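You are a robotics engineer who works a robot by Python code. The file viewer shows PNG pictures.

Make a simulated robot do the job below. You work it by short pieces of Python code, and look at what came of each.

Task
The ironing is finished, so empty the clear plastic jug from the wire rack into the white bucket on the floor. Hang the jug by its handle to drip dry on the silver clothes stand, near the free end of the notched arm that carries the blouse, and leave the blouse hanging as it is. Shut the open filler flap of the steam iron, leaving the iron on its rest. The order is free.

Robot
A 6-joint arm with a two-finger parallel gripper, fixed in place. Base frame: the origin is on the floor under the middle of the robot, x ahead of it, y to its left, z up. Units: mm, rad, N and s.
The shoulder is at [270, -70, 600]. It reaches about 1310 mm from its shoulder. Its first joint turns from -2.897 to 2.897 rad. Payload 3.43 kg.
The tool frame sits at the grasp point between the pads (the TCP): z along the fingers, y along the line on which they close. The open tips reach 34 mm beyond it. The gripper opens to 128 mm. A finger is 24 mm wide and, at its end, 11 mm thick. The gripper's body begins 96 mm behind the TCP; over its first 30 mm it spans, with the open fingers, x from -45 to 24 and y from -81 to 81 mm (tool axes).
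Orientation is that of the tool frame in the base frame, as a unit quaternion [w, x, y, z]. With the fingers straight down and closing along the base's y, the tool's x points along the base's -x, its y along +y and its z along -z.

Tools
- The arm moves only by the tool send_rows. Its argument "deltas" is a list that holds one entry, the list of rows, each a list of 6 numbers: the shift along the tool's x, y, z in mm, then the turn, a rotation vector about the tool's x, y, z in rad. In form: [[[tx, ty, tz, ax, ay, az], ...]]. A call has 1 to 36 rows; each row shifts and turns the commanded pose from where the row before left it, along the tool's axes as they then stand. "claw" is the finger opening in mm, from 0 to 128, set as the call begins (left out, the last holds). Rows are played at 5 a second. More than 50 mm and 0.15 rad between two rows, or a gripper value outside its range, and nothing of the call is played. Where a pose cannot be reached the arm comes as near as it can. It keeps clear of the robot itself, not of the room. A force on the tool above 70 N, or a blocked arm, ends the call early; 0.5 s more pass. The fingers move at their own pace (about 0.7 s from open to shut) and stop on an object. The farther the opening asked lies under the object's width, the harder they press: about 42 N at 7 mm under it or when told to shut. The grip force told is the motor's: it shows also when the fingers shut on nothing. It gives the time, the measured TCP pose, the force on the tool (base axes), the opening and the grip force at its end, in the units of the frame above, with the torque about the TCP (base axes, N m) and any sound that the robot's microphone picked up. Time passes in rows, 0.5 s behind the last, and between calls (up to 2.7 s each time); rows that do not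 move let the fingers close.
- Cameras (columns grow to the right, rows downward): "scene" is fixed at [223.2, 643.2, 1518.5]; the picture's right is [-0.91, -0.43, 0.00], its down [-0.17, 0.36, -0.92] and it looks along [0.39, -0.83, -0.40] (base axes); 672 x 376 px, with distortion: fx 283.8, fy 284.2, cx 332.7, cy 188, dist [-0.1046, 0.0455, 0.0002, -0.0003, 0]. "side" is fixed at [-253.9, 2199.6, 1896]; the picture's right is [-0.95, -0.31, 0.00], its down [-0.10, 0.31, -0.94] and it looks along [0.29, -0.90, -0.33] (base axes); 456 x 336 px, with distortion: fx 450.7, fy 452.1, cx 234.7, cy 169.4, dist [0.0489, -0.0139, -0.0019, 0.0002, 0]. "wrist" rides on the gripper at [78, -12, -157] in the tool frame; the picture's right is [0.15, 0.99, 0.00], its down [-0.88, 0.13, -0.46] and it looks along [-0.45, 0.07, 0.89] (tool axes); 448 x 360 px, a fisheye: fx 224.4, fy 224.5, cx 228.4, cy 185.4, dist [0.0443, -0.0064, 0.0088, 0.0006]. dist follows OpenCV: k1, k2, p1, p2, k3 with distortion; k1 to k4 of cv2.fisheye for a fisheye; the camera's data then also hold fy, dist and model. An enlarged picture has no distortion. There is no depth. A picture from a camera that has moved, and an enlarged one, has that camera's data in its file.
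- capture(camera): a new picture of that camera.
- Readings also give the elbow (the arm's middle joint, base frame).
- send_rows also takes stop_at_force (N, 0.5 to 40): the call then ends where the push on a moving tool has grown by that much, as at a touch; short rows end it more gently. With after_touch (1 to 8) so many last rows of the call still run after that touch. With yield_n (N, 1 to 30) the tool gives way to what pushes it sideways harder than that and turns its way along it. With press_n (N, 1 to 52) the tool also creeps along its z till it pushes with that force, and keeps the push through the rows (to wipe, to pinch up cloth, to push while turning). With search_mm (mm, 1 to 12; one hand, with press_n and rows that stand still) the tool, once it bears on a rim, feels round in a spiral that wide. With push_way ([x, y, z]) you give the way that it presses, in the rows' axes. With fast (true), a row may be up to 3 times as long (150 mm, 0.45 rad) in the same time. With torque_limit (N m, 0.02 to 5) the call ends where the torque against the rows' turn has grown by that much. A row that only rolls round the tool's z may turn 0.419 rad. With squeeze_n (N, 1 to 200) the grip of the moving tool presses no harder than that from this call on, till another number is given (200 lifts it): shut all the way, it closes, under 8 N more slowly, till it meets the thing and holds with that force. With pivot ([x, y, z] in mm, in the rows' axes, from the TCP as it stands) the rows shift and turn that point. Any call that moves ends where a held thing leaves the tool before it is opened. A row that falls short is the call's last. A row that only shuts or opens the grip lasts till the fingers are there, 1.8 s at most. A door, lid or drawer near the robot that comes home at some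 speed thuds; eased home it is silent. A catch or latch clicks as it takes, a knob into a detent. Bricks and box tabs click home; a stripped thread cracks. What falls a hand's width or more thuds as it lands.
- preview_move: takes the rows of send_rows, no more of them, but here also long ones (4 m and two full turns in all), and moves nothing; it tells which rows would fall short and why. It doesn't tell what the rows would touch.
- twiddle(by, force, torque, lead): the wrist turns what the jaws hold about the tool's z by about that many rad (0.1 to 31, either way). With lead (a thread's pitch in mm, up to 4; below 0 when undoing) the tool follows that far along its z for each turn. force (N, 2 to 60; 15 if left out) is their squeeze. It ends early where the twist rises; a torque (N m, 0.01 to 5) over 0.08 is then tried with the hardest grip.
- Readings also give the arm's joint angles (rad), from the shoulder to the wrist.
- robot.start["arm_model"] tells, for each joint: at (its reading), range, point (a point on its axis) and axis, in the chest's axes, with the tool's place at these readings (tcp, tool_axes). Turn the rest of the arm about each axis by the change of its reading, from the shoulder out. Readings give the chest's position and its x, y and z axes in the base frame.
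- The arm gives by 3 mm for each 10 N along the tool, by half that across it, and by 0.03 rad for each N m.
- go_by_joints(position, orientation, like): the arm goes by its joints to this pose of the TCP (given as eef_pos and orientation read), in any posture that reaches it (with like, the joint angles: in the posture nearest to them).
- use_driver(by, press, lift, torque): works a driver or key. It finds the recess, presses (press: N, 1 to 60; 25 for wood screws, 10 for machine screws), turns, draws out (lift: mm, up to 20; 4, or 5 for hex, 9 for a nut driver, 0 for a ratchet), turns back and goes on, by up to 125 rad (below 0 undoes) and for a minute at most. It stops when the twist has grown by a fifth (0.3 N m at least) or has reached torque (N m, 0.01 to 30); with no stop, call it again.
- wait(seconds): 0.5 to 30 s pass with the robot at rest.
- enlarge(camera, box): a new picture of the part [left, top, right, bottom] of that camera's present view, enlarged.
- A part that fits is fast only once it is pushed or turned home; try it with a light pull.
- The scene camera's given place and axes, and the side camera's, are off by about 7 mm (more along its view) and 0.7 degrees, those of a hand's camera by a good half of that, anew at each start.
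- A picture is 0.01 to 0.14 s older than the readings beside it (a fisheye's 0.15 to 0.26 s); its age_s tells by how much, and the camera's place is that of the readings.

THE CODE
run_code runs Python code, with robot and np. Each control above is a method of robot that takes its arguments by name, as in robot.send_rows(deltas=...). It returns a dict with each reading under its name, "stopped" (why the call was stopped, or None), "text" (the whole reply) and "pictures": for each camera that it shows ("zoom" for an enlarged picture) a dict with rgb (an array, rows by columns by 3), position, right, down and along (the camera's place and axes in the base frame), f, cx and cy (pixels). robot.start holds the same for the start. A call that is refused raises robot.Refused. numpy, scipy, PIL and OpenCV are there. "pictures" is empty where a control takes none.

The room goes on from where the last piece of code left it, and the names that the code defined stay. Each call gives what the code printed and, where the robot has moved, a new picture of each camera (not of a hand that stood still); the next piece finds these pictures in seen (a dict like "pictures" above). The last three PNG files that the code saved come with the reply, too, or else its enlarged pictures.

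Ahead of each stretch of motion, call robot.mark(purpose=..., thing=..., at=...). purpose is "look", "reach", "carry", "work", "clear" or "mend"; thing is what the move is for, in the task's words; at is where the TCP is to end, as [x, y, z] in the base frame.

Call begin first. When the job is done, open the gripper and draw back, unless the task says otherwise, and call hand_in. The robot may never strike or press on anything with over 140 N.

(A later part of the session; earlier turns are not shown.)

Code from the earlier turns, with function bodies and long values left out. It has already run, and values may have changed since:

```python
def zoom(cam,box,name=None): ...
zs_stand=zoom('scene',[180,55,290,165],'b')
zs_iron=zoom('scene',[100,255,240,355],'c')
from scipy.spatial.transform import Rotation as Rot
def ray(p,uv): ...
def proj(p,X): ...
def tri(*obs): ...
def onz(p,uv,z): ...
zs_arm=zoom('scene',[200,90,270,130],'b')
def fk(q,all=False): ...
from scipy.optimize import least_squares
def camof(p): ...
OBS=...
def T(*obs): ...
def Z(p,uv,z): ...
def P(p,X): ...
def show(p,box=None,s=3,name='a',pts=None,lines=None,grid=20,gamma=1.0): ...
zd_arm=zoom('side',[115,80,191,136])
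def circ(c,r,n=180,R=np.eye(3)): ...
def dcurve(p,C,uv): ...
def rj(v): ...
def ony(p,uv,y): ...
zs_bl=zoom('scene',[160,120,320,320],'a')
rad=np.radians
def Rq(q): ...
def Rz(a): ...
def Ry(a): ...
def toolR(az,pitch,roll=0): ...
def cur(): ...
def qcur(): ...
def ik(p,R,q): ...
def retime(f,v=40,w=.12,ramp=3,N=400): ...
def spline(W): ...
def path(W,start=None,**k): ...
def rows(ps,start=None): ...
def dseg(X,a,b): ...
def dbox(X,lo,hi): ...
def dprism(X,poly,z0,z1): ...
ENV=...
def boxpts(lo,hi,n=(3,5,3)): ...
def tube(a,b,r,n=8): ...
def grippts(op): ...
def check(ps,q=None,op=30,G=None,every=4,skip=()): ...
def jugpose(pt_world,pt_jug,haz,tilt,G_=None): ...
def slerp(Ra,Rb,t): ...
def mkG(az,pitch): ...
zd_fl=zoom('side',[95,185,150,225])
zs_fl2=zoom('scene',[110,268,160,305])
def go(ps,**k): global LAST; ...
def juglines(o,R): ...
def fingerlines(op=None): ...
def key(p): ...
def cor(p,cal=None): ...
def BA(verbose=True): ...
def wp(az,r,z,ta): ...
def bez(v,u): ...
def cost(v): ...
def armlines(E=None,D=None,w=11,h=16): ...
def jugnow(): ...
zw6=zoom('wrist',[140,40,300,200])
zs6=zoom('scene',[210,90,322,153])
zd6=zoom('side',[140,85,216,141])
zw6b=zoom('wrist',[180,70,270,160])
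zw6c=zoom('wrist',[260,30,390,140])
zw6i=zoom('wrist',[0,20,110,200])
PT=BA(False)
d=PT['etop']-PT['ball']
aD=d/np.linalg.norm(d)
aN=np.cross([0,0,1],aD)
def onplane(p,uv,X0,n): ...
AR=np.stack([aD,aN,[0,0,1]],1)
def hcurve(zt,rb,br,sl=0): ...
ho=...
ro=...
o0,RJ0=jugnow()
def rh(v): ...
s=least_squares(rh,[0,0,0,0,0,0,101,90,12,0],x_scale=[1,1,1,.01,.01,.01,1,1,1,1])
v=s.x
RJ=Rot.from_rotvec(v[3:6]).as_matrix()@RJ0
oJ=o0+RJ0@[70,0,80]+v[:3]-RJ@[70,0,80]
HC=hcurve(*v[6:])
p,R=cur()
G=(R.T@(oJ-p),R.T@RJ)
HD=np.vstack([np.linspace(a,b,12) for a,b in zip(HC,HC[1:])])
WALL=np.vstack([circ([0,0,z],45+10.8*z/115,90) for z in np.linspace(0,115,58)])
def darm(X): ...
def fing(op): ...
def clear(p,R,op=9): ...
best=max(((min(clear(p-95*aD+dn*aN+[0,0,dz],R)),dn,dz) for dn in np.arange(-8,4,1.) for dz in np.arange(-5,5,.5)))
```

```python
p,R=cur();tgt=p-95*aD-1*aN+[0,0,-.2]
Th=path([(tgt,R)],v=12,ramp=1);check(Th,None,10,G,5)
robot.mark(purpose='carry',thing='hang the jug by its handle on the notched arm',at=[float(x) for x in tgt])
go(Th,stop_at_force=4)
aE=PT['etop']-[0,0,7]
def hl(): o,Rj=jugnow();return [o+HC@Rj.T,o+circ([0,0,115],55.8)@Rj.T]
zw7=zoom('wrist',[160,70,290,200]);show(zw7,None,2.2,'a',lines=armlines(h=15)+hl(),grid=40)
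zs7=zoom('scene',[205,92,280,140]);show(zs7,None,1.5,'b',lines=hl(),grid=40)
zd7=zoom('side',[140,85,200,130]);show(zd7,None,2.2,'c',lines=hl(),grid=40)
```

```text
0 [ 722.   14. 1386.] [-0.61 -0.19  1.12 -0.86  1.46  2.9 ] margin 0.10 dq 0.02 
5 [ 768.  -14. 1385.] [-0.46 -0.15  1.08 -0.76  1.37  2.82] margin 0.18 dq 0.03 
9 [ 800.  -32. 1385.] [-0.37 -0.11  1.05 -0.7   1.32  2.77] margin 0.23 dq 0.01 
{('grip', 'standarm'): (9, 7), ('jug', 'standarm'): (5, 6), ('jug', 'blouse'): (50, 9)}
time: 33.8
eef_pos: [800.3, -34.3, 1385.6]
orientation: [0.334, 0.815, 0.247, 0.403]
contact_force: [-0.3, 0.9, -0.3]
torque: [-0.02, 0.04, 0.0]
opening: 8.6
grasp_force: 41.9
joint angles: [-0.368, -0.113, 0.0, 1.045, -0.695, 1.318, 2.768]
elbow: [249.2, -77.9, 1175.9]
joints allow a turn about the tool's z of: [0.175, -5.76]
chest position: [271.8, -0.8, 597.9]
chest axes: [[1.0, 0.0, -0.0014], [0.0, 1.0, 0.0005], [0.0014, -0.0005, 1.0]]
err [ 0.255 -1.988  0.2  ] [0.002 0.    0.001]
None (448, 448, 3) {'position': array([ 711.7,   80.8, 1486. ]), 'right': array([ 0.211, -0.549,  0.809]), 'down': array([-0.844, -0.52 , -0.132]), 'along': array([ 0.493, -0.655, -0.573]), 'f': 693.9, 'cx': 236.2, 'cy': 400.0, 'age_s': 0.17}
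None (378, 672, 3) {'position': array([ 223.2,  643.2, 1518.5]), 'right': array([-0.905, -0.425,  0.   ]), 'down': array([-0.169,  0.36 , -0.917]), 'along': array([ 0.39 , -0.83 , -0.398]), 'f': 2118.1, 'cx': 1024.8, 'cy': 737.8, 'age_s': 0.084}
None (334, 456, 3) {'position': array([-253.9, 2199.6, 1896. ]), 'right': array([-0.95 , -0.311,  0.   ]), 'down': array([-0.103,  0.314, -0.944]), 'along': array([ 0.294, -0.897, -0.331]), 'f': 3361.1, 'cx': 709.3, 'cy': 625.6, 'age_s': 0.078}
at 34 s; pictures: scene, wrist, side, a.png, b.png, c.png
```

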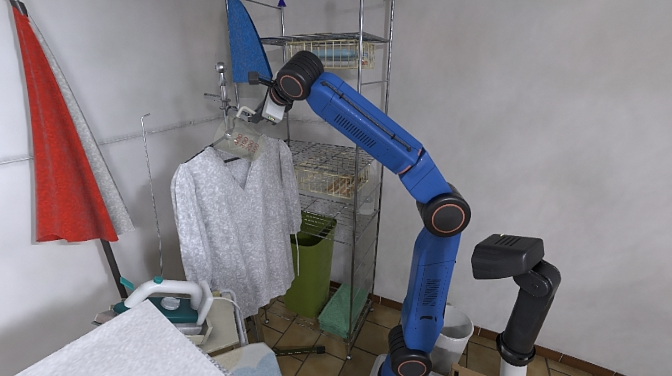

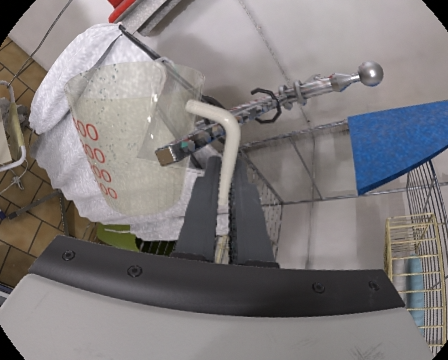

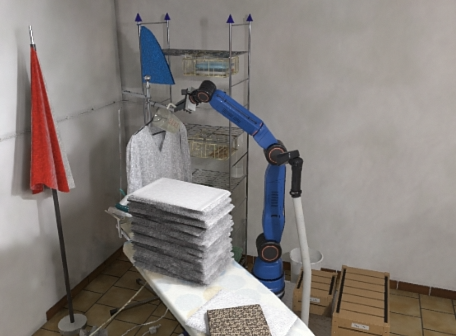

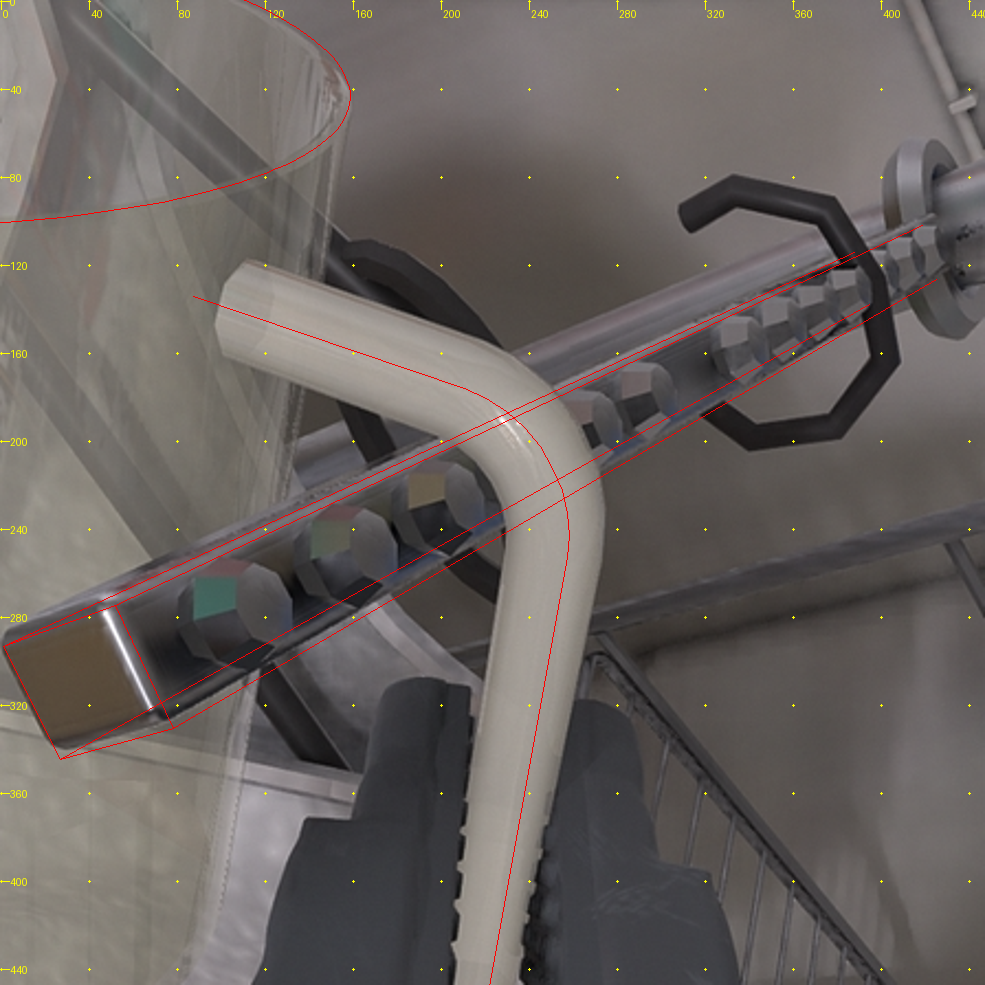

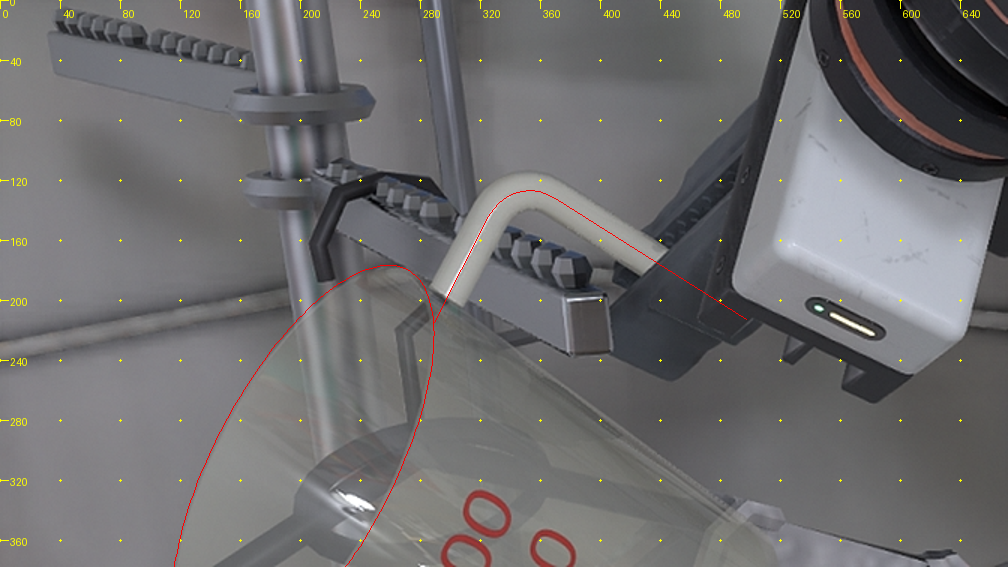

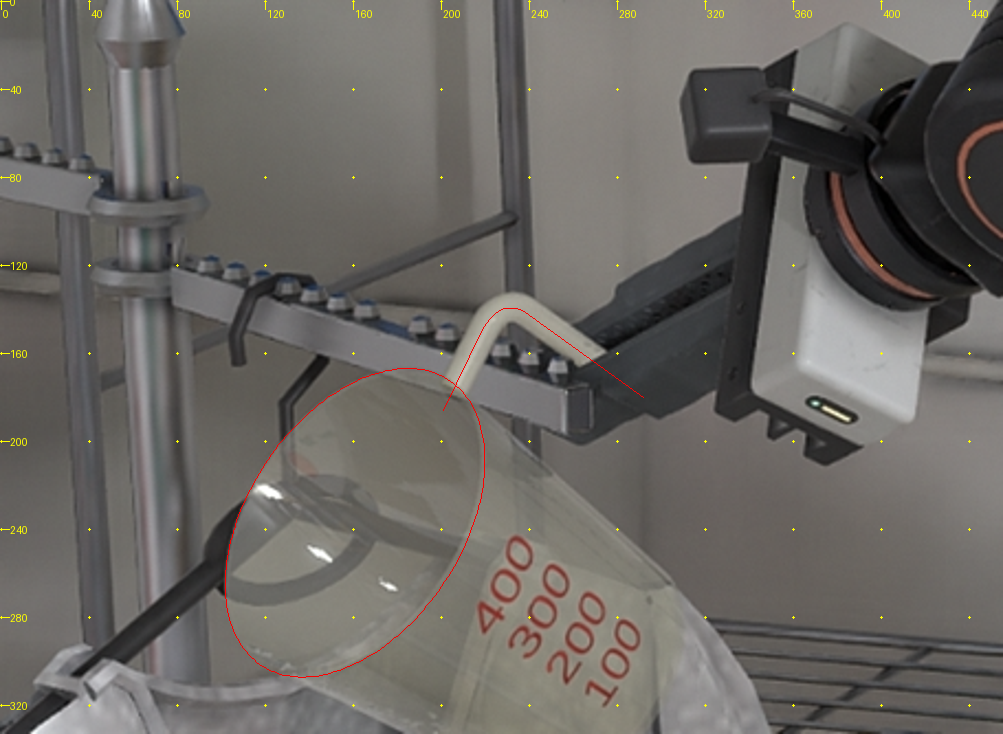

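```python
AC=[78.24,0,88.46]
o,Rj=jugnow();print((o+Rj@AC-PT['etop'])@AR,np.degrees(np.arccos(Rj[2,2])),np.degrees(np.arctan2(Rj[1,0],Rj[0,0]))%360)
Lw=path([jugpose(PT['etop']+AR@[-37,0,0],AC,239,62)],v=4,w=.05,ramp=1)+[jugpose(PT['etop']+AR@[-37,0,z],AC,239,62) for z in (-1,-2,-3,-4,-5,-6,-7)]
for x in Lw[::2]:print(clear(*x),clear(*x,28))
check(Lw,None,10,G,5)
robot.mark(purpose='carry',thing='hang the jug by its handle on the notched arm',at=[float(x) for x in Lw[-3][0]])
go(Lw,stop_at_force=2)
o,Rj=jugnow();print((o+Rj@AC-PT['etop'])@AR)
zw8=zoom('wrist',[160,70,290,200]);show(zw8,None,2.2,'a',lines=armlines(h=15)+hl(),grid=40)
zs8=zoom('scene',[205,92,280,140]);show(zs8,None,1.5,'b',lines=hl(),grid=40)
zd8=zoom('side',[140,85,200,130]);show(zd8,None,2.2,'c',lines=hl(),grid=40)
```

```text
[-38.455  -0.311   8.397] 54.11002485827365 244.3965618505282
[ 4.903  4.624 13.45 ] [ 4.903  4.624 10.725]
[ 1.275  7.522 14.969] [ 1.275  7.522 11.197]
[-1.815  9.711 14.861] [-1.815  9.711 11.102]
[-3.812 11.362 14.861] [-3.812 11.362 11.651]
[-5.809 13.056 14.861] [-5.809 13.056 12.285]
[-7.806 14.7   14.861] [-7.806 14.7   13.168]
0 [ 800.  -34. 1385.] [-0.37 -0.11  1.04 -0.71  1.33  2.77] margin 0.23 dq 0.02 
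5 [ 795.  -32. 1382.] [-0.44 -0.07  1.01 -0.86  1.46  2.76] margin 0.24 dq 0.00 
10 [ 795.  -32. 1377.] [-0.44 -0.08  1.03 -0.86  1.46  2.77] margin 0.23 dq 0.00 
11 [ 795.  -32. 1376.] [-0.44 -0.08  1.03 -0.87  1.45  2.78] margin 0.23 dq 0.00 
{('grip', 'standarm'): (11, 7), ('jug', 'blouse'): (49, 11), ('jug', 'standarm'): (5, 0)}
time: 36.2
eef_pos: [794.8, -30.4, 1380.9]
orientation: [0.396, 0.82, 0.237, 0.339]
contact_force: [-0.2, 0.1, -0.6]
torque: [-0.03, 0.0, 0.02]
opening: 8.6
grasp_force: 42.1
joint angles: [-0.449, -0.07, 0.0, 1.012, -0.874, 1.468, 2.77]
elbow: [273.6, -69.5, 1173.8]
joints allow a turn about the tool's z of: [0.175, -5.76]
chest position: [271.8, -0.8, 597.9]
chest axes: [[1.0, 0.0, -0.0014], [0.0, 1.0, 0.0004], [0.0014, -0.0004, 1.0]]
stopped in row 9: the force on the tool changed by as much as was asked; the commanded pose now lies on the row's line, as far along as the tool got
err [0.166 1.832 4.936] [-0.004 -0.001 -0.005]
[-36.369  -1.644  -2.166]
None (448, 448, 3) {'position': array([ 727.6,  103.6, 1471.7]), 'right': array([ 0.216, -0.472,  0.855]), 'down': array([-0.902, -0.43 , -0.01 ]), 'along': array([ 0.373, -0.769, -0.519]), 'f': 693.9, 'cx': 236.2, 'cy': 400.0, 'age_s': 0.189}
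None (378, 672, 3) {'position': array([ 223.2,  643.2, 1518.5]), 'right': array([-0.905, -0.425,  0.   ]), 'down': array([-0.169,  0.36 , -0.917]), 'along': array([ 0.39 , -0.83 , -0.398]), 'f': 2118.1, 'cx': 1024.8, 'cy': 737.8, 'age_s': 0.104}
None (334, 456, 3) {'position': array([-253.9, 2199.6, 1896. ]), 'right': array([-0.95 , -0.311,  0.   ]), 'down': array([-0.103,  0.314, -0.944]), 'along': array([ 0.294, -0.897, -0.331]), 'f': 3361.1, 'cx': 709.3, 'cy': 625.6, 'age_s': 0.097}
at 36 s; pictures: scene, wrist, side, a.png, b.png, c.png
```

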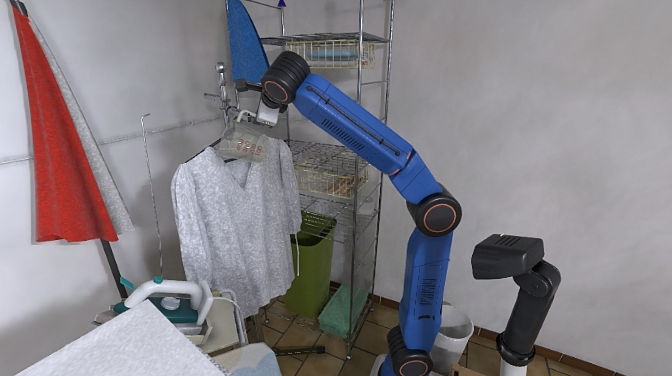

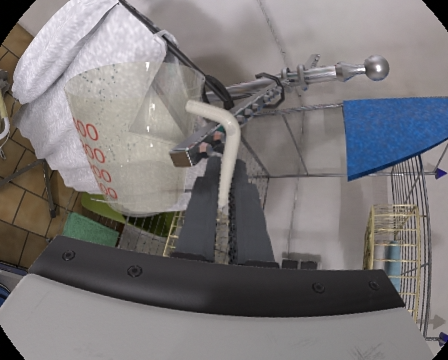

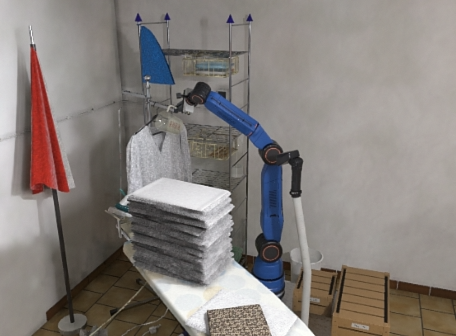

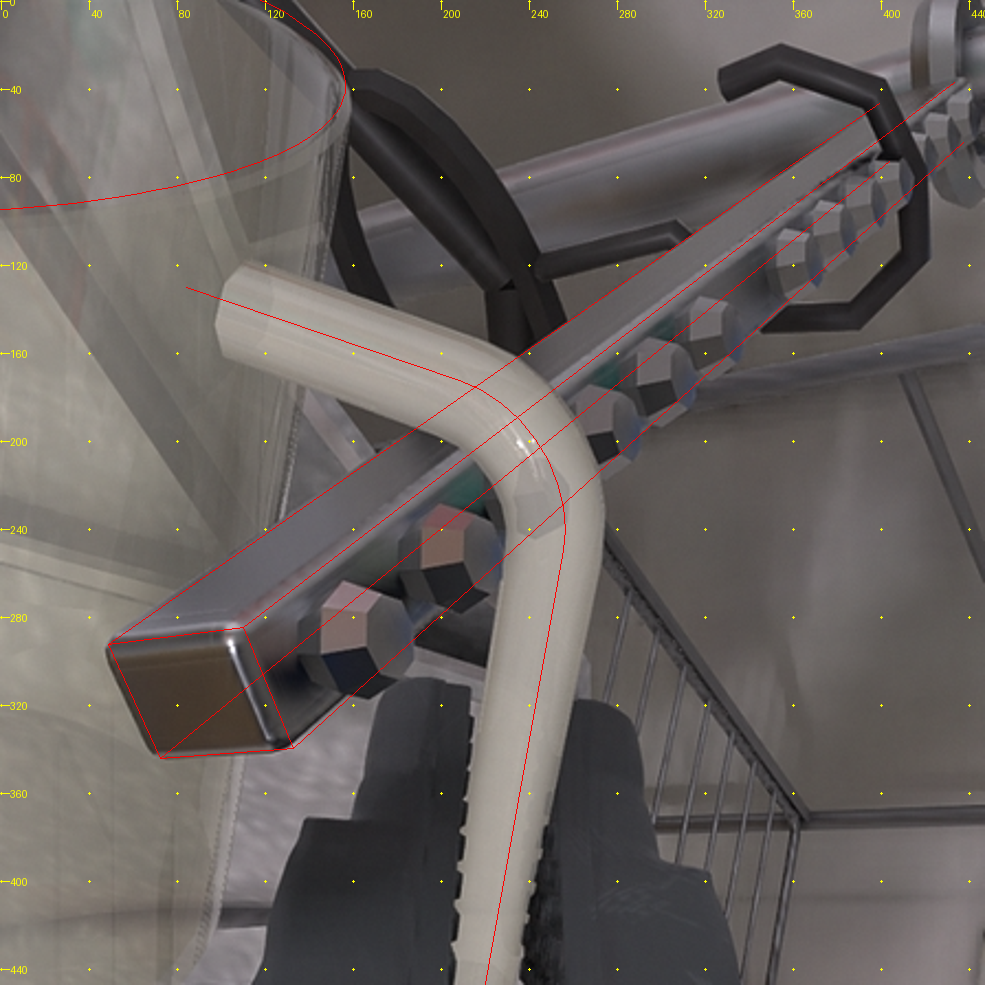

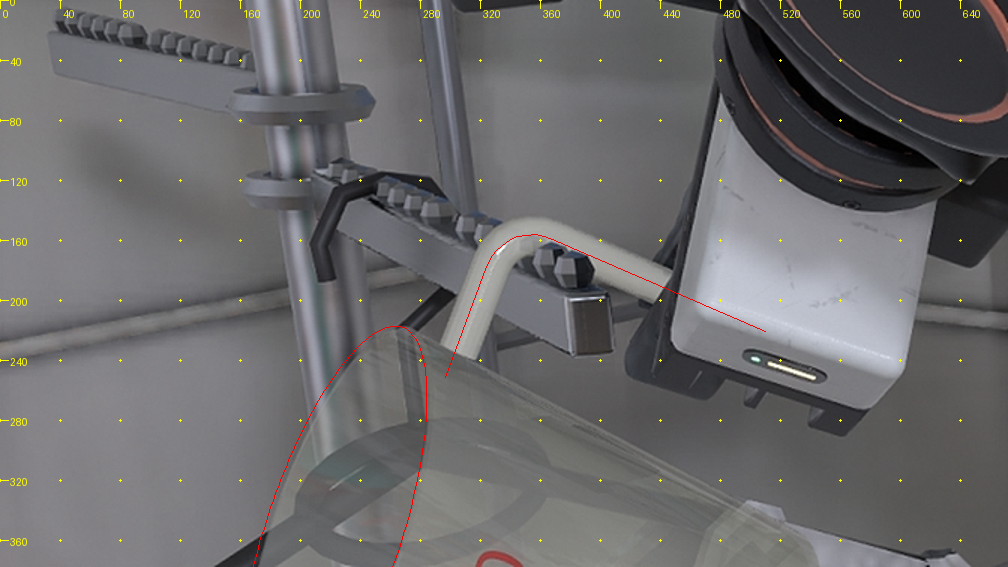

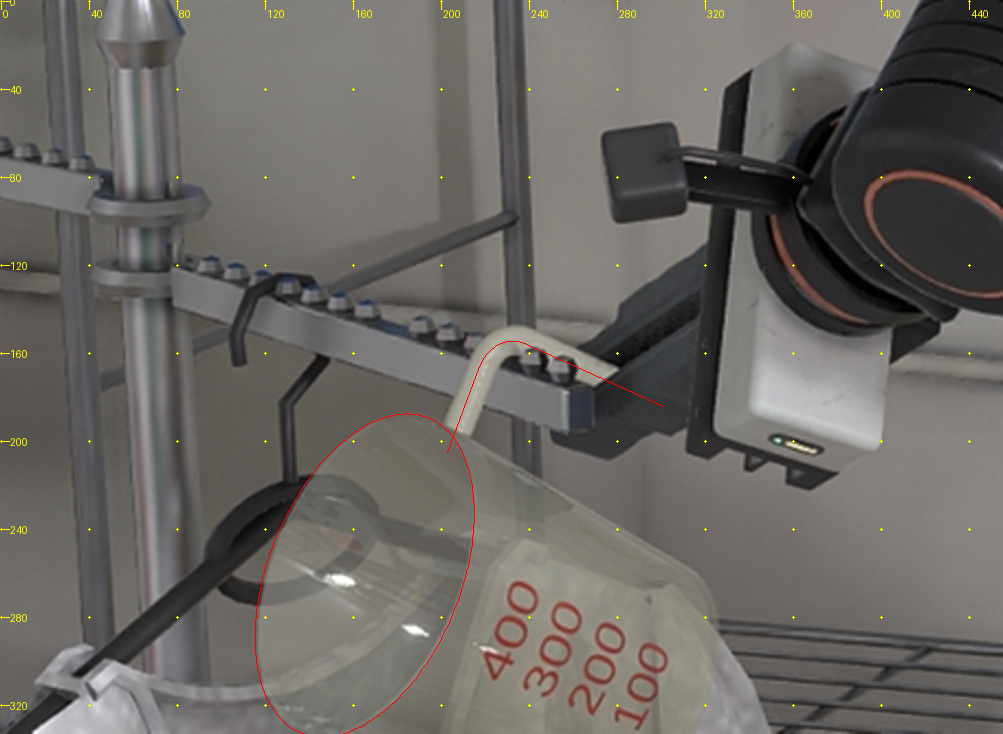

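```python
p,R=cur();HJ=jugnow()
robot.mark(purpose='clear',thing='clear plastic jug',at=[float(x) for x in p-80*R[:,2]])
LAST=robot.send_rows(deltas=[[[0]*6]*2],claw=30);print(LAST['text'])
def hl0(): o,Rj=HJ;return [o+HC@Rj.T,o+circ([0,0,115],55.8)@Rj.T]
zs9=zoom('scene',[195,92,325,175]);show(zs9,None,1.5,'b',lines=hl0(),grid=0)
zw9=zoom('wrist',[110,50,310,250]);show(zw9,None,2,'a',lines=hl0(),grid=0)
```

```text
time: 36.9
eef_pos: [794.8, -30.6, 1381.1]
orientation: [0.395, 0.82, 0.237, 0.339]
contact_force: [-0.1, -0.2, -0.8]
mean force: [0.15, 0.09, -0.29]
torque: [0.04, 0.04, 0.04]
opening: 29.9
grasp_force: 0.0
joint angles: [-0.449, -0.068, 0.0, 1.011, -0.873, 1.468, 2.768]
elbow: [275.3, -67.8, 1173.1]
joints allow a turn about the tool's z of: [0.175, -5.76]
chest position: [271.8, -0.8, 597.9]
chest axes: [[1.0, 0.0, -0.0014], [0.0, 1.0, 0.0004], [0.0014, -0.0004, 1.0]]
None (378, 672, 3) {'position': array([ 223.2,  643.2, 1518.5]), 'right': array([-0.905, -0.425,  0.   ]), 'down': array([-0.169,  0.36 , -0.917]), 'along': array([ 0.39 , -0.83 , -0.398]), 'f': 1243.8, 'cx': 664.8, 'cy': 434.4, 'age_s': 0.086}
None (448, 448, 3) {'position': array([ 727.8,  103.4, 1472. ]), 'right': array([ 0.217, -0.473,  0.854]), 'down': array([-0.902, -0.43 , -0.01 ]), 'along': array([ 0.372, -0.769, -0.52 ]), 'f': 415.5, 'cx': 270.8, 'cy': 311.7, 'age_s': 0.172}
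at 37 s; pictures: scene, wrist, side, b.png, a.png
```

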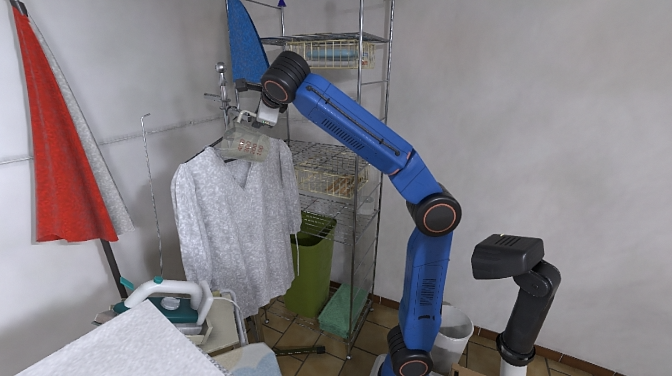

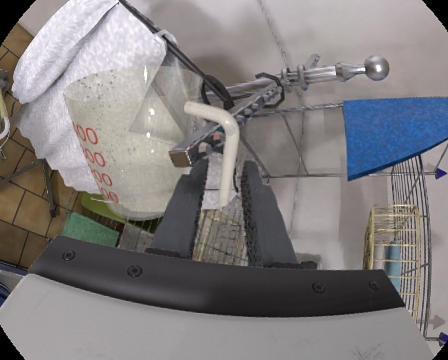

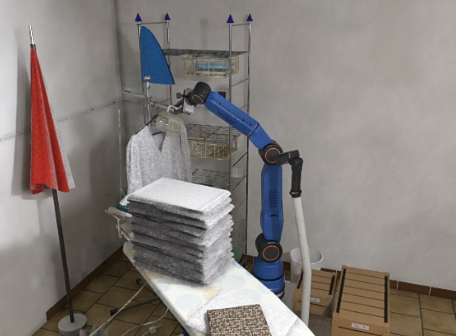

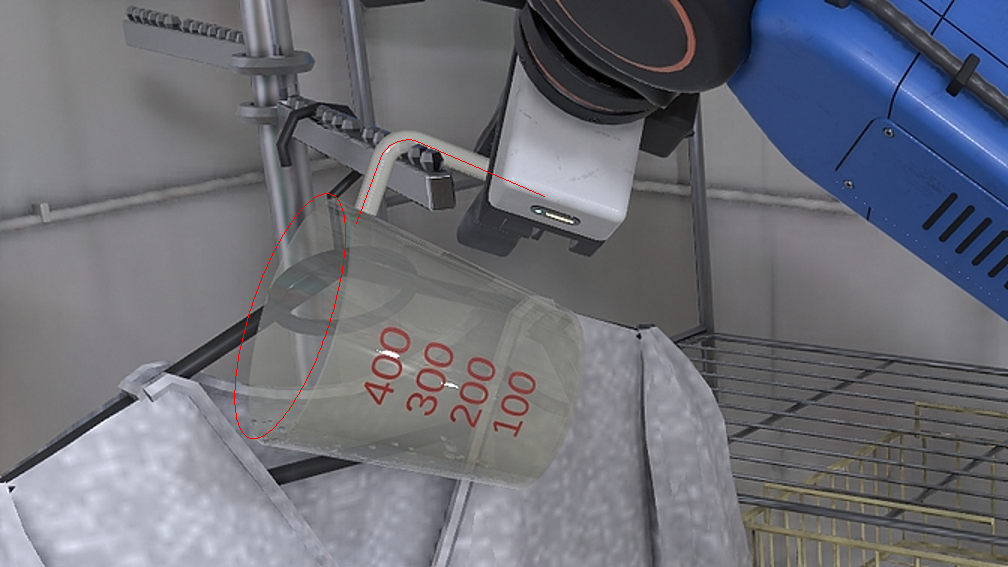

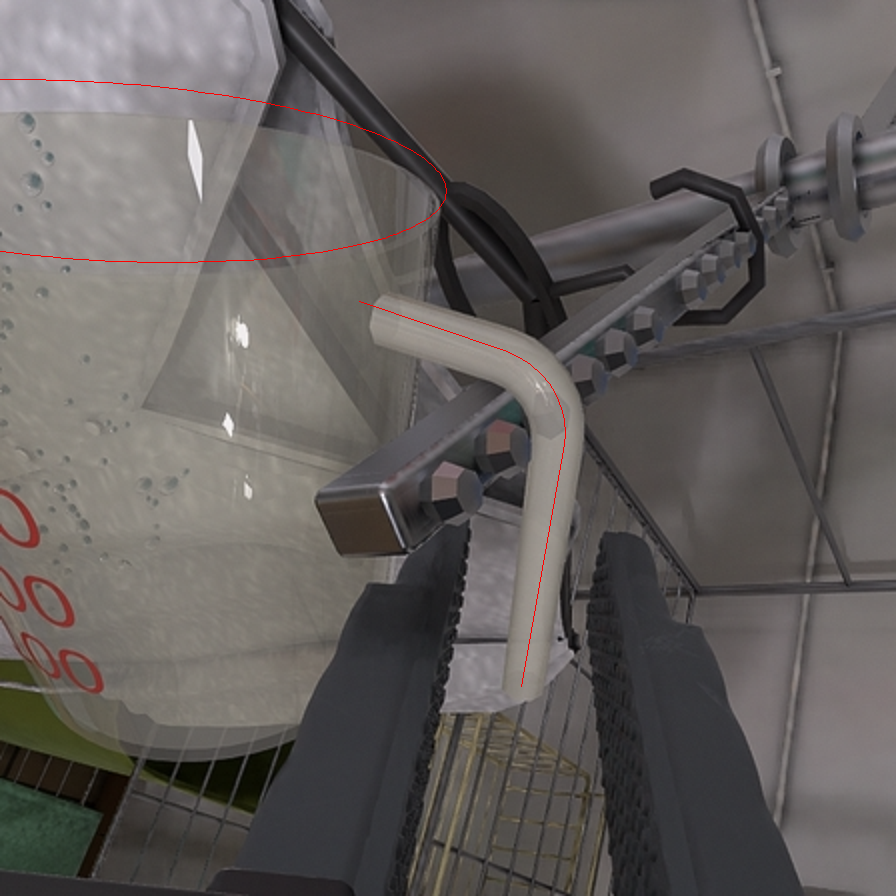

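```python
fo={'tf':[(zs_fl2,(195,98)),(zd_fl,(204,35))],'tn':[(zs_fl2,(192,149)),(zd_fl,(222,45))],'hn':[(zs_fl2,(313,220)),(zd_fl,(251,88.5))],'hf':[(zs_fl2,(315,170)),(zd_fl,(233,78))]}
for k,o in fo.items():X=T(*o);print(k,X,P(zw6i,X[0]))
def flapc(v):
    h=v[:3];az,el,L,w=v[3:];f=Rz(az)[:,0];s=Rz(az)[:,1];d=f*np.cos(rad(el))+np.array([0,0,np.sin(rad(el))])
    return {'tf':h+L*d-w/2*s,'tn':h+L*d+w/2*s,'hn':h+w/2*s,'hf':h-w/2*s}
fo['tf'].append((zw6i,(10,116)));fo['hf'].append((zw6i,(35,163)))
def rf(v):
    c=flapc(v);return np.concatenate([(P(p,c[k])[0]-u)/(1.5 if camof(p)=='scene' else 1) for k in fo for p,u in fo[k]])
s=least_squares(rf,[910,385,1020,55,60,40,25]);FL=s.x;print(FL,s.fun.round(1))
fF=Rz(FL[3])[:,0];fS=Rz(FL[3])[:,1];FR=np.stack([fF,fS,[0,0,1]],1);Hh=FL[:3]
print('button',(PT['ibutton']-Hh)@FR)
for u in [(270,385),(340,315),(410,250),(480,200),(560,175),(660,175)]: print('handle axis',(onplane(zs_fl2,u,Hh,fS)-Hh)@FR)
for u in [(122,207),(55,245),(420,118),(497,155)]: print('iron',(onplane(zs_iron,u,Hh,fS)-Hh)@FR)
print('rod',T((zs_stand,(17,211)),(zw6i,(405,80))),T((zs_bl,(188,232)),(zw6i,(249,258))))
```

```text
tf (array([ 922.908,  399.675, 1054.184]), [0.2, 0.2]) [[ 12.502 118.583]]
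tn (array([ 904.043,  410.679, 1054.404]), [0.2, 0.2]) [[-33.337 102.451]]
hn (array([ 896.411,  395.895, 1021.913]), [0.1, 0.1]) [[  0.386 155.952]]
hf (array([ 915.208,  384.656, 1021.509]), [0.4, 0.4]) [[ 39.409 167.044]]
[ 904.323  391.078 1022.786   59.787   62.45    36.118   21.045] [-0.6  0.4  0.8 -0.  -0.   1.3 -0.4 -0.6  0.2  0.  -0.3  0.1  0.9 -0.5
 -1.7  0.2  1.4 -0.2  0.5  2. ]
button [-58.733   0.027   0.881]
handle axis [ 21.864   0.    -52.174]
handle axis [  3.54    0.    -38.768]
handle axis [-14.651  -0.    -26.714]
handle axis [-32.038  -0.    -19.069]
handle axis [-50.072   0.    -20.087]
handle axis [-71.223  -0.    -31.297]
iron [ 53.712  -0.    -43.109]
iron [ 91.842   0.    -53.444]
iron [-127.422    0.     -61.489]
iron [-173.814    0.    -125.712]
rod (array([1017.559,  189.46 , 1401.112]), [1.1, 1.1]) (array([1029.128,  233.936, 1021.421]), [6.7, 6.7])
at 37 s; pictures: none, as the robot has not moved
```

```python
jc=[HJ[0]+HJ[1]@[0,0,z] for z in (20,95)]
ENV['hungjug']=lambda X:dseg(X,*jc)-56
ENV['iron']=lambda X:dbox((X-Hh)@FR,[-180,-55,-200],[90,55,5])
Rf=toolR(56,60)
def flappose(th,back=0):
    d=np.array([np.cos(rad(th)),0,np.sin(rad(th))]);n=np.array([-d[2],0,d[0]])
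    e=37*d+2*n-10*np.array([np.cos(rad(30)),0,np.sin(rad(30))]) if th>30 else 27*d+2*n
    return Hh+FR@(e+back*n)-Rf@[-11,0,34],Rf
p,R=cur();pf=flappose(62.5,38);pf=(pf[0]+[0,0,18],Rf)
E=path([(p-50*R[:,2],R),(p-95*R[:,2]+[-5,10,-8],slerp(R,Rf,.04)),(np.array([715,125,1365.]),slerp(R,Rf,.35)),(np.array([795,270,1235.]),slerp(R,Rf,.8)),pf],v=40,w=.12,ramp=3)
qe=check(E,None,30,None,3)
print([round(min(np.linalg.norm((pp+fing(30)@RR.T)[:,None]-(HJ[0]+np.vstack([HD,WALL[::7]])@HJ[1].T)[None],axis=2).min(),99)) for pp,RR in E[:10]])
check([flappose(t) for t in (62,30,0,-35,-50)],qe,0,None,1)
print(robot.preview_move(deltas=[rows(E)])['text'])
```

```text
0 [ 789.  -27. 1385.] [-0.46 -0.07  1.   -0.88  1.48  2.77] margin 0.23 dq 0.02 
3 [ 724.   17. 1415.] [-0.66 -0.07  0.9  -0.98  1.67  2.78] margin 0.23 dq 0.09 
6 [ 715.  115. 1371.] [-0.73 -0.    0.81 -0.69  1.78  2.82] margin 0.19 dq 0.12 
9 [ 740.  198. 1308.] [-0.66  0.04  0.85 -0.3   1.72  2.85] margin 0.16 dq 0.12 
12 [ 795.  271. 1234.] [-0.59  0.11  0.93 -0.04  1.59  2.82] margin 0.18 dq 0.07 
15 [ 855.  336. 1158.] [-0.56  0.2   0.98  0.14  1.46  2.77] margin 0.24 dq 0.05 
18 [ 887.  362. 1122.] [-0.54  0.26  0.99  0.22  1.42  2.72] margin 0.28 dq 0.01 
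{('grip', 'standarm'): (8, 1), ('grip', 'hungjug'): (3, 0), ('grip', 'iron'): (59, 18)}
[12, 14, 26, 59, 63, 60, 60, 66, 79, 94]
0 [ 904.  391. 1086.] [-0.57  0.29  1.02  0.21  1.35  2.73] margin 0.27 dq 0.07 
1 [ 911.  404. 1073.] [-0.58  0.31  1.02  0.2   1.33  2.74] margin 0.26 dq 0.02 
2 [ 914.  408. 1060.] [-0.58  0.31  1.05  0.2   1.3   2.74] margin 0.26 dq 0.03 
3 [ 912.  405. 1044.] [-0.58  0.29  1.11  0.21  1.26  2.73] margin 0.28 dq 0.06 
4 [ 910.  401. 1038.] [-0.57  0.28  1.13  0.21  1.24  2.72] margin 0.28 dq 0.03 
{('grip', 'iron'): (-25, 4)}
every row is in reach
at 37 s; pictures: scene, wrist, side
```

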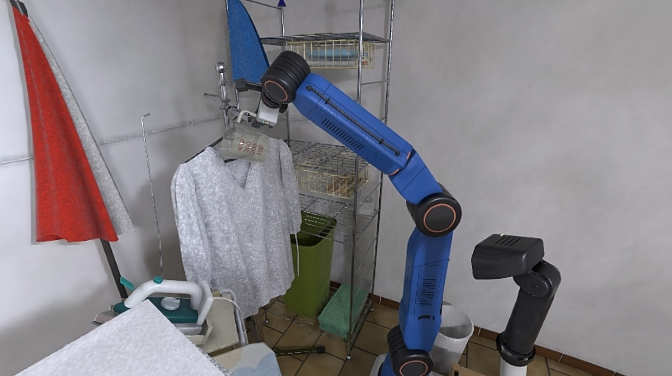

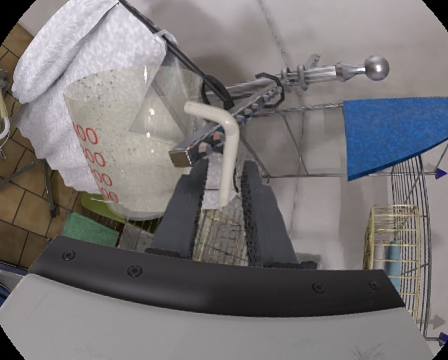

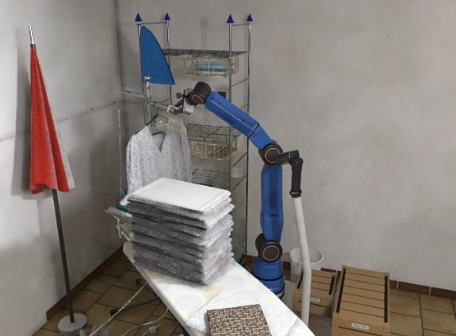

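```python
p,R=cur();out=(p-75*R[:,2]-8*R[:,0],R)
E1=path([out],v=28,ramp=1);print([round(darm(out[0]*t+p*(1-t)+fing(30)@R.T).min(),1) for t in np.linspace(0,1,8)])
robot.mark(purpose='clear',thing='clear plastic jug',at=[float(x) for x in out[0]])
go(E1)
if not LAST['stopped']:
    E2=path([(np.array([708,45,1405.]),slerp(R,Rf,.12)),(np.array([718,140,1355.]),slerp(R,Rf,.4)),(np.array([795,270,1235.]),slerp(R,Rf,.8)),pf],v=44,w=.13,ramp=2)
    check(E2,None,30,None,5)
    robot.mark(purpose='reach',thing='filler flap of the steam iron',at=[float(x) for x in pf[0]])
    go(E2,claw=0)
def flines(th=None):
    v=FL.copy();v[4]=FL[4] if th is None else th;c=flapc(v);return [np.array([c[k] for k in ['tf','tn','hn','hf','tf']])]
zw10=zoom('wrist',[140,40,320,220]);show(zw10,None,2.2,'a',lines=flines()+fingerlines(.1),grid=40)
zs10=zoom('scene',[95,245,207,320]);show(zs10,None,1.5,'b',lines=flines()+fingerlines(.1),grid=40)
zs10j=zoom('scene',[195,92,325,175]);show(zs10j,None,1.5,'c',lines=hl0(),grid=0)
```

```text
[np.float64(10.3), np.float64(11.4), np.float64(12.5), np.float64(13.7), np.float64(16.4), np.float64(17.5), np.float64(19.0), np.float64(24.2)]
time: 38.1
eef_pos: [734.2, -2.2, 1412.2]
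orientation: [0.397, 0.819, 0.237, 0.34]
contact_force: [-0.1, 0.0, -0.5]
torque: [0.0, -0.01, -0.01]
opening: 29.9
grasp_force: 0.1
joint angles: [-0.609, -0.08, 0.0, 0.932, -0.974, 1.621, 2.773]
elbow: [266.8, -67.3, 1174.3]
joints allow a turn about the tool's z of: [0.175, -5.76]
chest position: [271.8, -0.8, 597.9]
chest axes: [[1.0, -0.0001, -0.0013], [0.0001, 1.0, 0.0004], [0.0013, -0.0004, 1.0]]
err [ 0.428 -2.897 -0.287] [-0.004 -0.003 -0.   ]
0 [ 728.    6. 1412.] [-0.63 -0.08  0.93 -0.96  1.64  2.78] margin 0.23 dq 0.02 
5 [ 727.  169. 1333.] [-0.69  0.02  0.82 -0.45  1.76  2.84] margin 0.16 dq 0.14 
10 [ 820.  300. 1201.] [-0.58  0.14  0.96  0.05  1.53  2.8 ] margin 0.20 dq 0.07 
14 [ 887.  362. 1122.] [-0.54  0.26  0.99  0.22  1.42  2.72] margin 0.28 dq 0.02 
{('grip', 'standarm'): (27, 0), ('grip', 'hungjug'): (46, 0), ('grip', 'iron'): (59, 14)}
time: 42.2
eef_pos: [885.2, 365.4, 1122.7]
orientation: [-0.122, 0.852, 0.456, 0.228]
contact_force: [0.2, -0.8, 0.2]
torque: [0.01, 0.0, -0.02]
opening: 0.0
grasp_force: 32.7
joint angles: [-0.546, 0.258, 0.0, 0.984, 0.215, 1.421, 2.724]
elbow: [431.1, 29.6, 1140.5]
joints allow a turn about the tool's z of: [0.175, -5.585]
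chest position: [272.0, -0.4, 597.8]
chest axes: [[1.0, 0.0, -0.0017], [0.0, 1.0, -0.0002], [0.0017, 0.0002, 1.0]]
err [-1.328  3.899  0.679] [-0.001  0.     0.005]
None (448, 448, 3) {'position': array([ 867.8,  363.4, 1297.3]), 'right': array([ 0.893, -0.444,  0.074]), 'down': array([-0.441, -0.896, -0.045]), 'along': array([ 0.086,  0.008, -0.996]), 'f': 462.1, 'cx': 219.4, 'cy': 367.3, 'age_s': 0.166}
None (378, 672, 3) {'position': array([ 223.2,  643.2, 1518.5]), 'right': array([-0.905, -0.425,  0.   ]), 'down': array([-0.169,  0.36 , -0.917]), 'along': array([ 0.39 , -0.83 , -0.398]), 'f': 1310.5, 'cx': 1215.7, 'cy': -269.1, 'age_s': 0.081}
None (378, 672, 3) {'position': array([ 223.2,  643.2, 1518.5]), 'right': array([-0.905, -0.425,  0.   ]), 'down': array([-0.169,  0.36 , -0.917]), 'along': array([ 0.39 , -0.83 , -0.398]), 'f': 1243.8, 'cx': 664.8, 'cy': 434.4, 'age_s': 0.081}
at 42 s; pictures: scene, wrist, side, a.png, b.png, c.png
```

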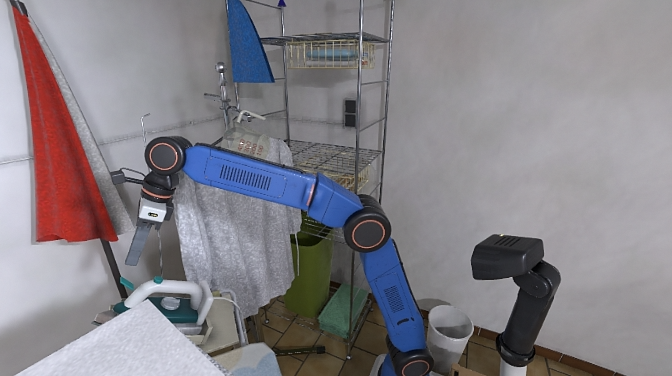

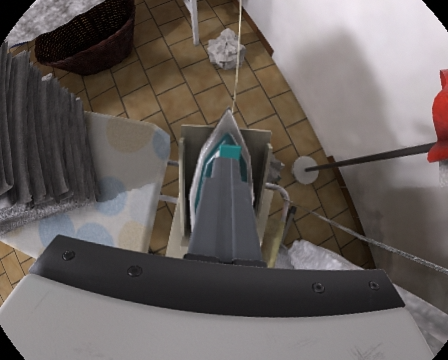

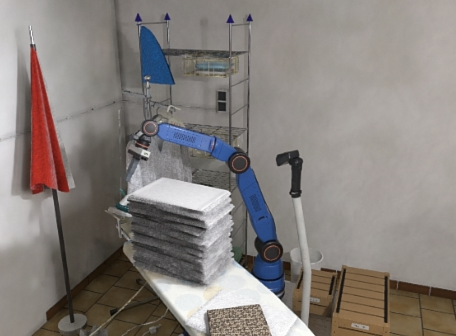

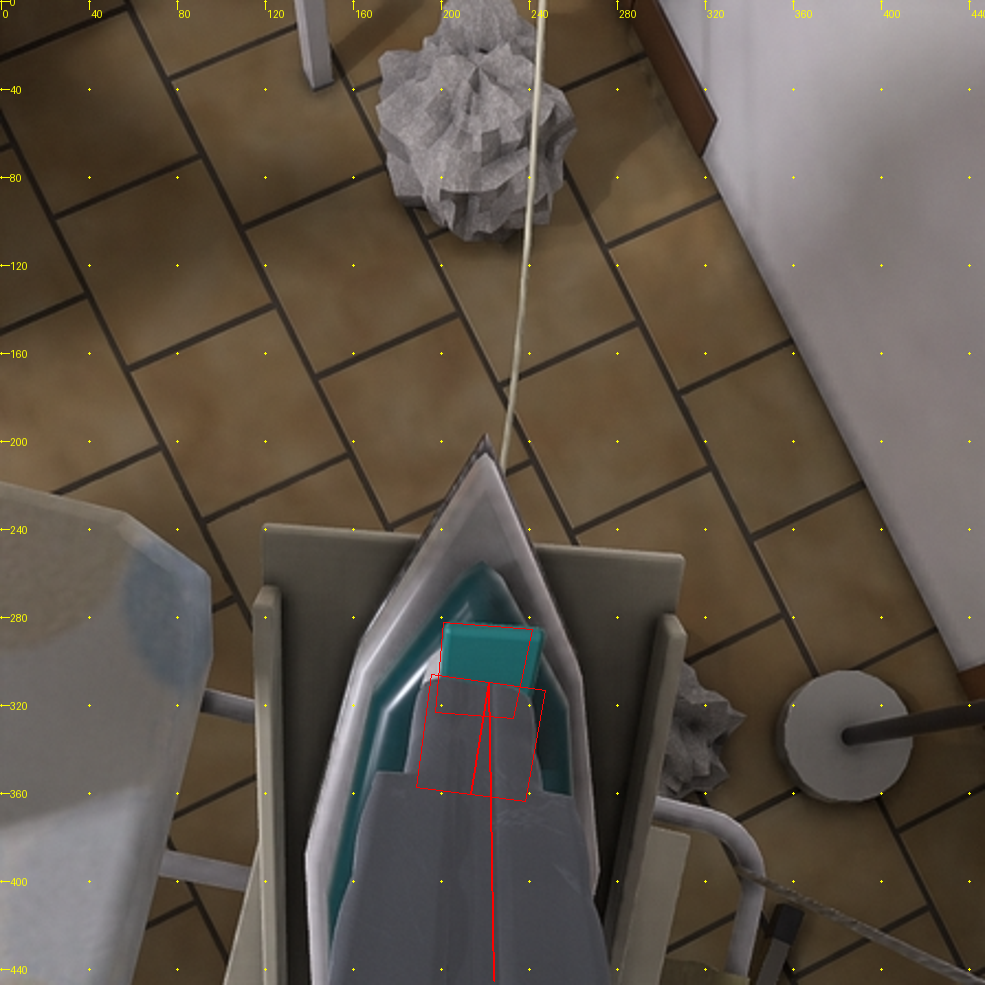

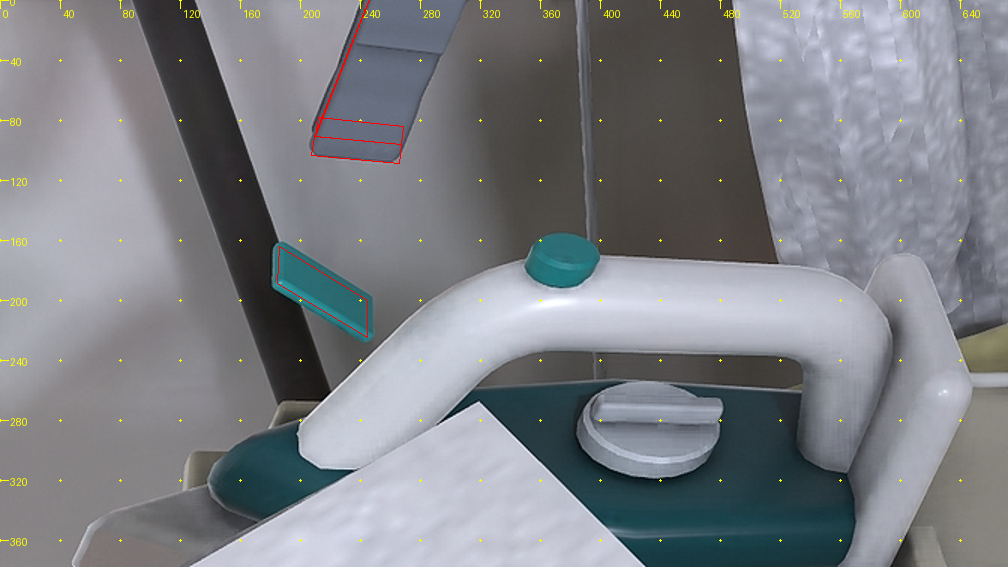

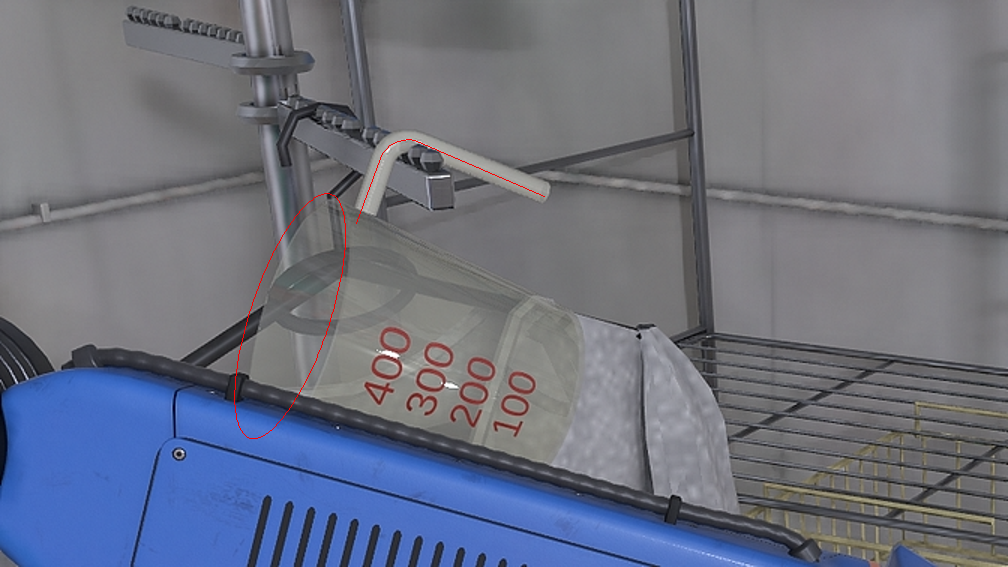

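```python
Hh=FL[:3]-1.2*fS;FL[:3]=Hh
Fp=path([flappose(62.5,14)],v=12,ramp=1)+[flappose(62.5,8),flappose(62.5,3)]+[flappose(t) for t in (58,51,44,37,29,21,13,5,-3,-11,-18,-24,-29,-33,-37,-41,-45,-49)]
robot.mark(purpose='work',thing='shut the filler flap of the steam iron',at=[float(x) for x in flappose(-37)[0]])
go(Fp,stop_at_force=4)
def edge(): p,R=cur();e=(p+R@[-11,0,34]-Hh)@FR;print('edge',e,np.hypot(e[0],e[2]),np.degrees(np.arctan2(e[2],e[0])))
edge()
zs11=zoom('scene',[110,268,160,305]);show(zs11,None,1.5,'a',lines=flines(),grid=50)
zd11=zoom('side',[95,185,150,225]);show(zd11,[150,0,330,200],4,'b',gamma=.8)
```

```text
time: 48.1
eef_pos: [909.6, 400.5, 1038.4]
orientation: [-0.122, 0.854, 0.453, 0.227]
contact_force: [0.1, -0.3, 0.0]
torque: [-0.02, -0.02, -0.02]
opening: 0.0
grasp_force: 33.0
joint angles: [-0.574, 0.281, 0.0, 1.131, 0.208, 1.248, 2.723]
elbow: [440.8, 39.3, 1139.7]
joints allow a turn about the tool's z of: [0.175, -5.585]
chest position: [272.0, -0.3, 597.8]
chest axes: [[1.0, 0.0, -0.0017], [0.0, 1.0, -0.0003], [0.0017, 0.0003, 1.0]]
err [-1.254 -0.39  -0.266] [-0.001  0.004 -0.001]
edge [ 18.172   0.979 -19.35 ] 26.54516186518057 -46.7982956768379
None (378, 672, 3) {'position': array([ 223.2,  643.2, 1518.5]), 'right': array([-0.905, -0.425,  0.   ]), 'down': array([-0.169,  0.36 , -0.917]), 'along': array([ 0.39 , -0.83 , -0.398]), 'f': 2637.5, 'cx': 2267.4, 'cy': -772.9, 'age_s': 0.095}
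None (334, 456, 3) {'position': array([-253.9, 2199.6, 1896. ]), 'right': array([-0.95 , -0.311,  0.   ]), 'down': array([-0.103,  0.314, -0.944]), 'along': array([ 0.294, -0.897, -0.331]), 'f': 3767.9, 'cx': 1162.9, 'cy': -129.7, 'age_s': 0.088}
at 48 s; pictures: scene, wrist, side, a.png, b.png
```

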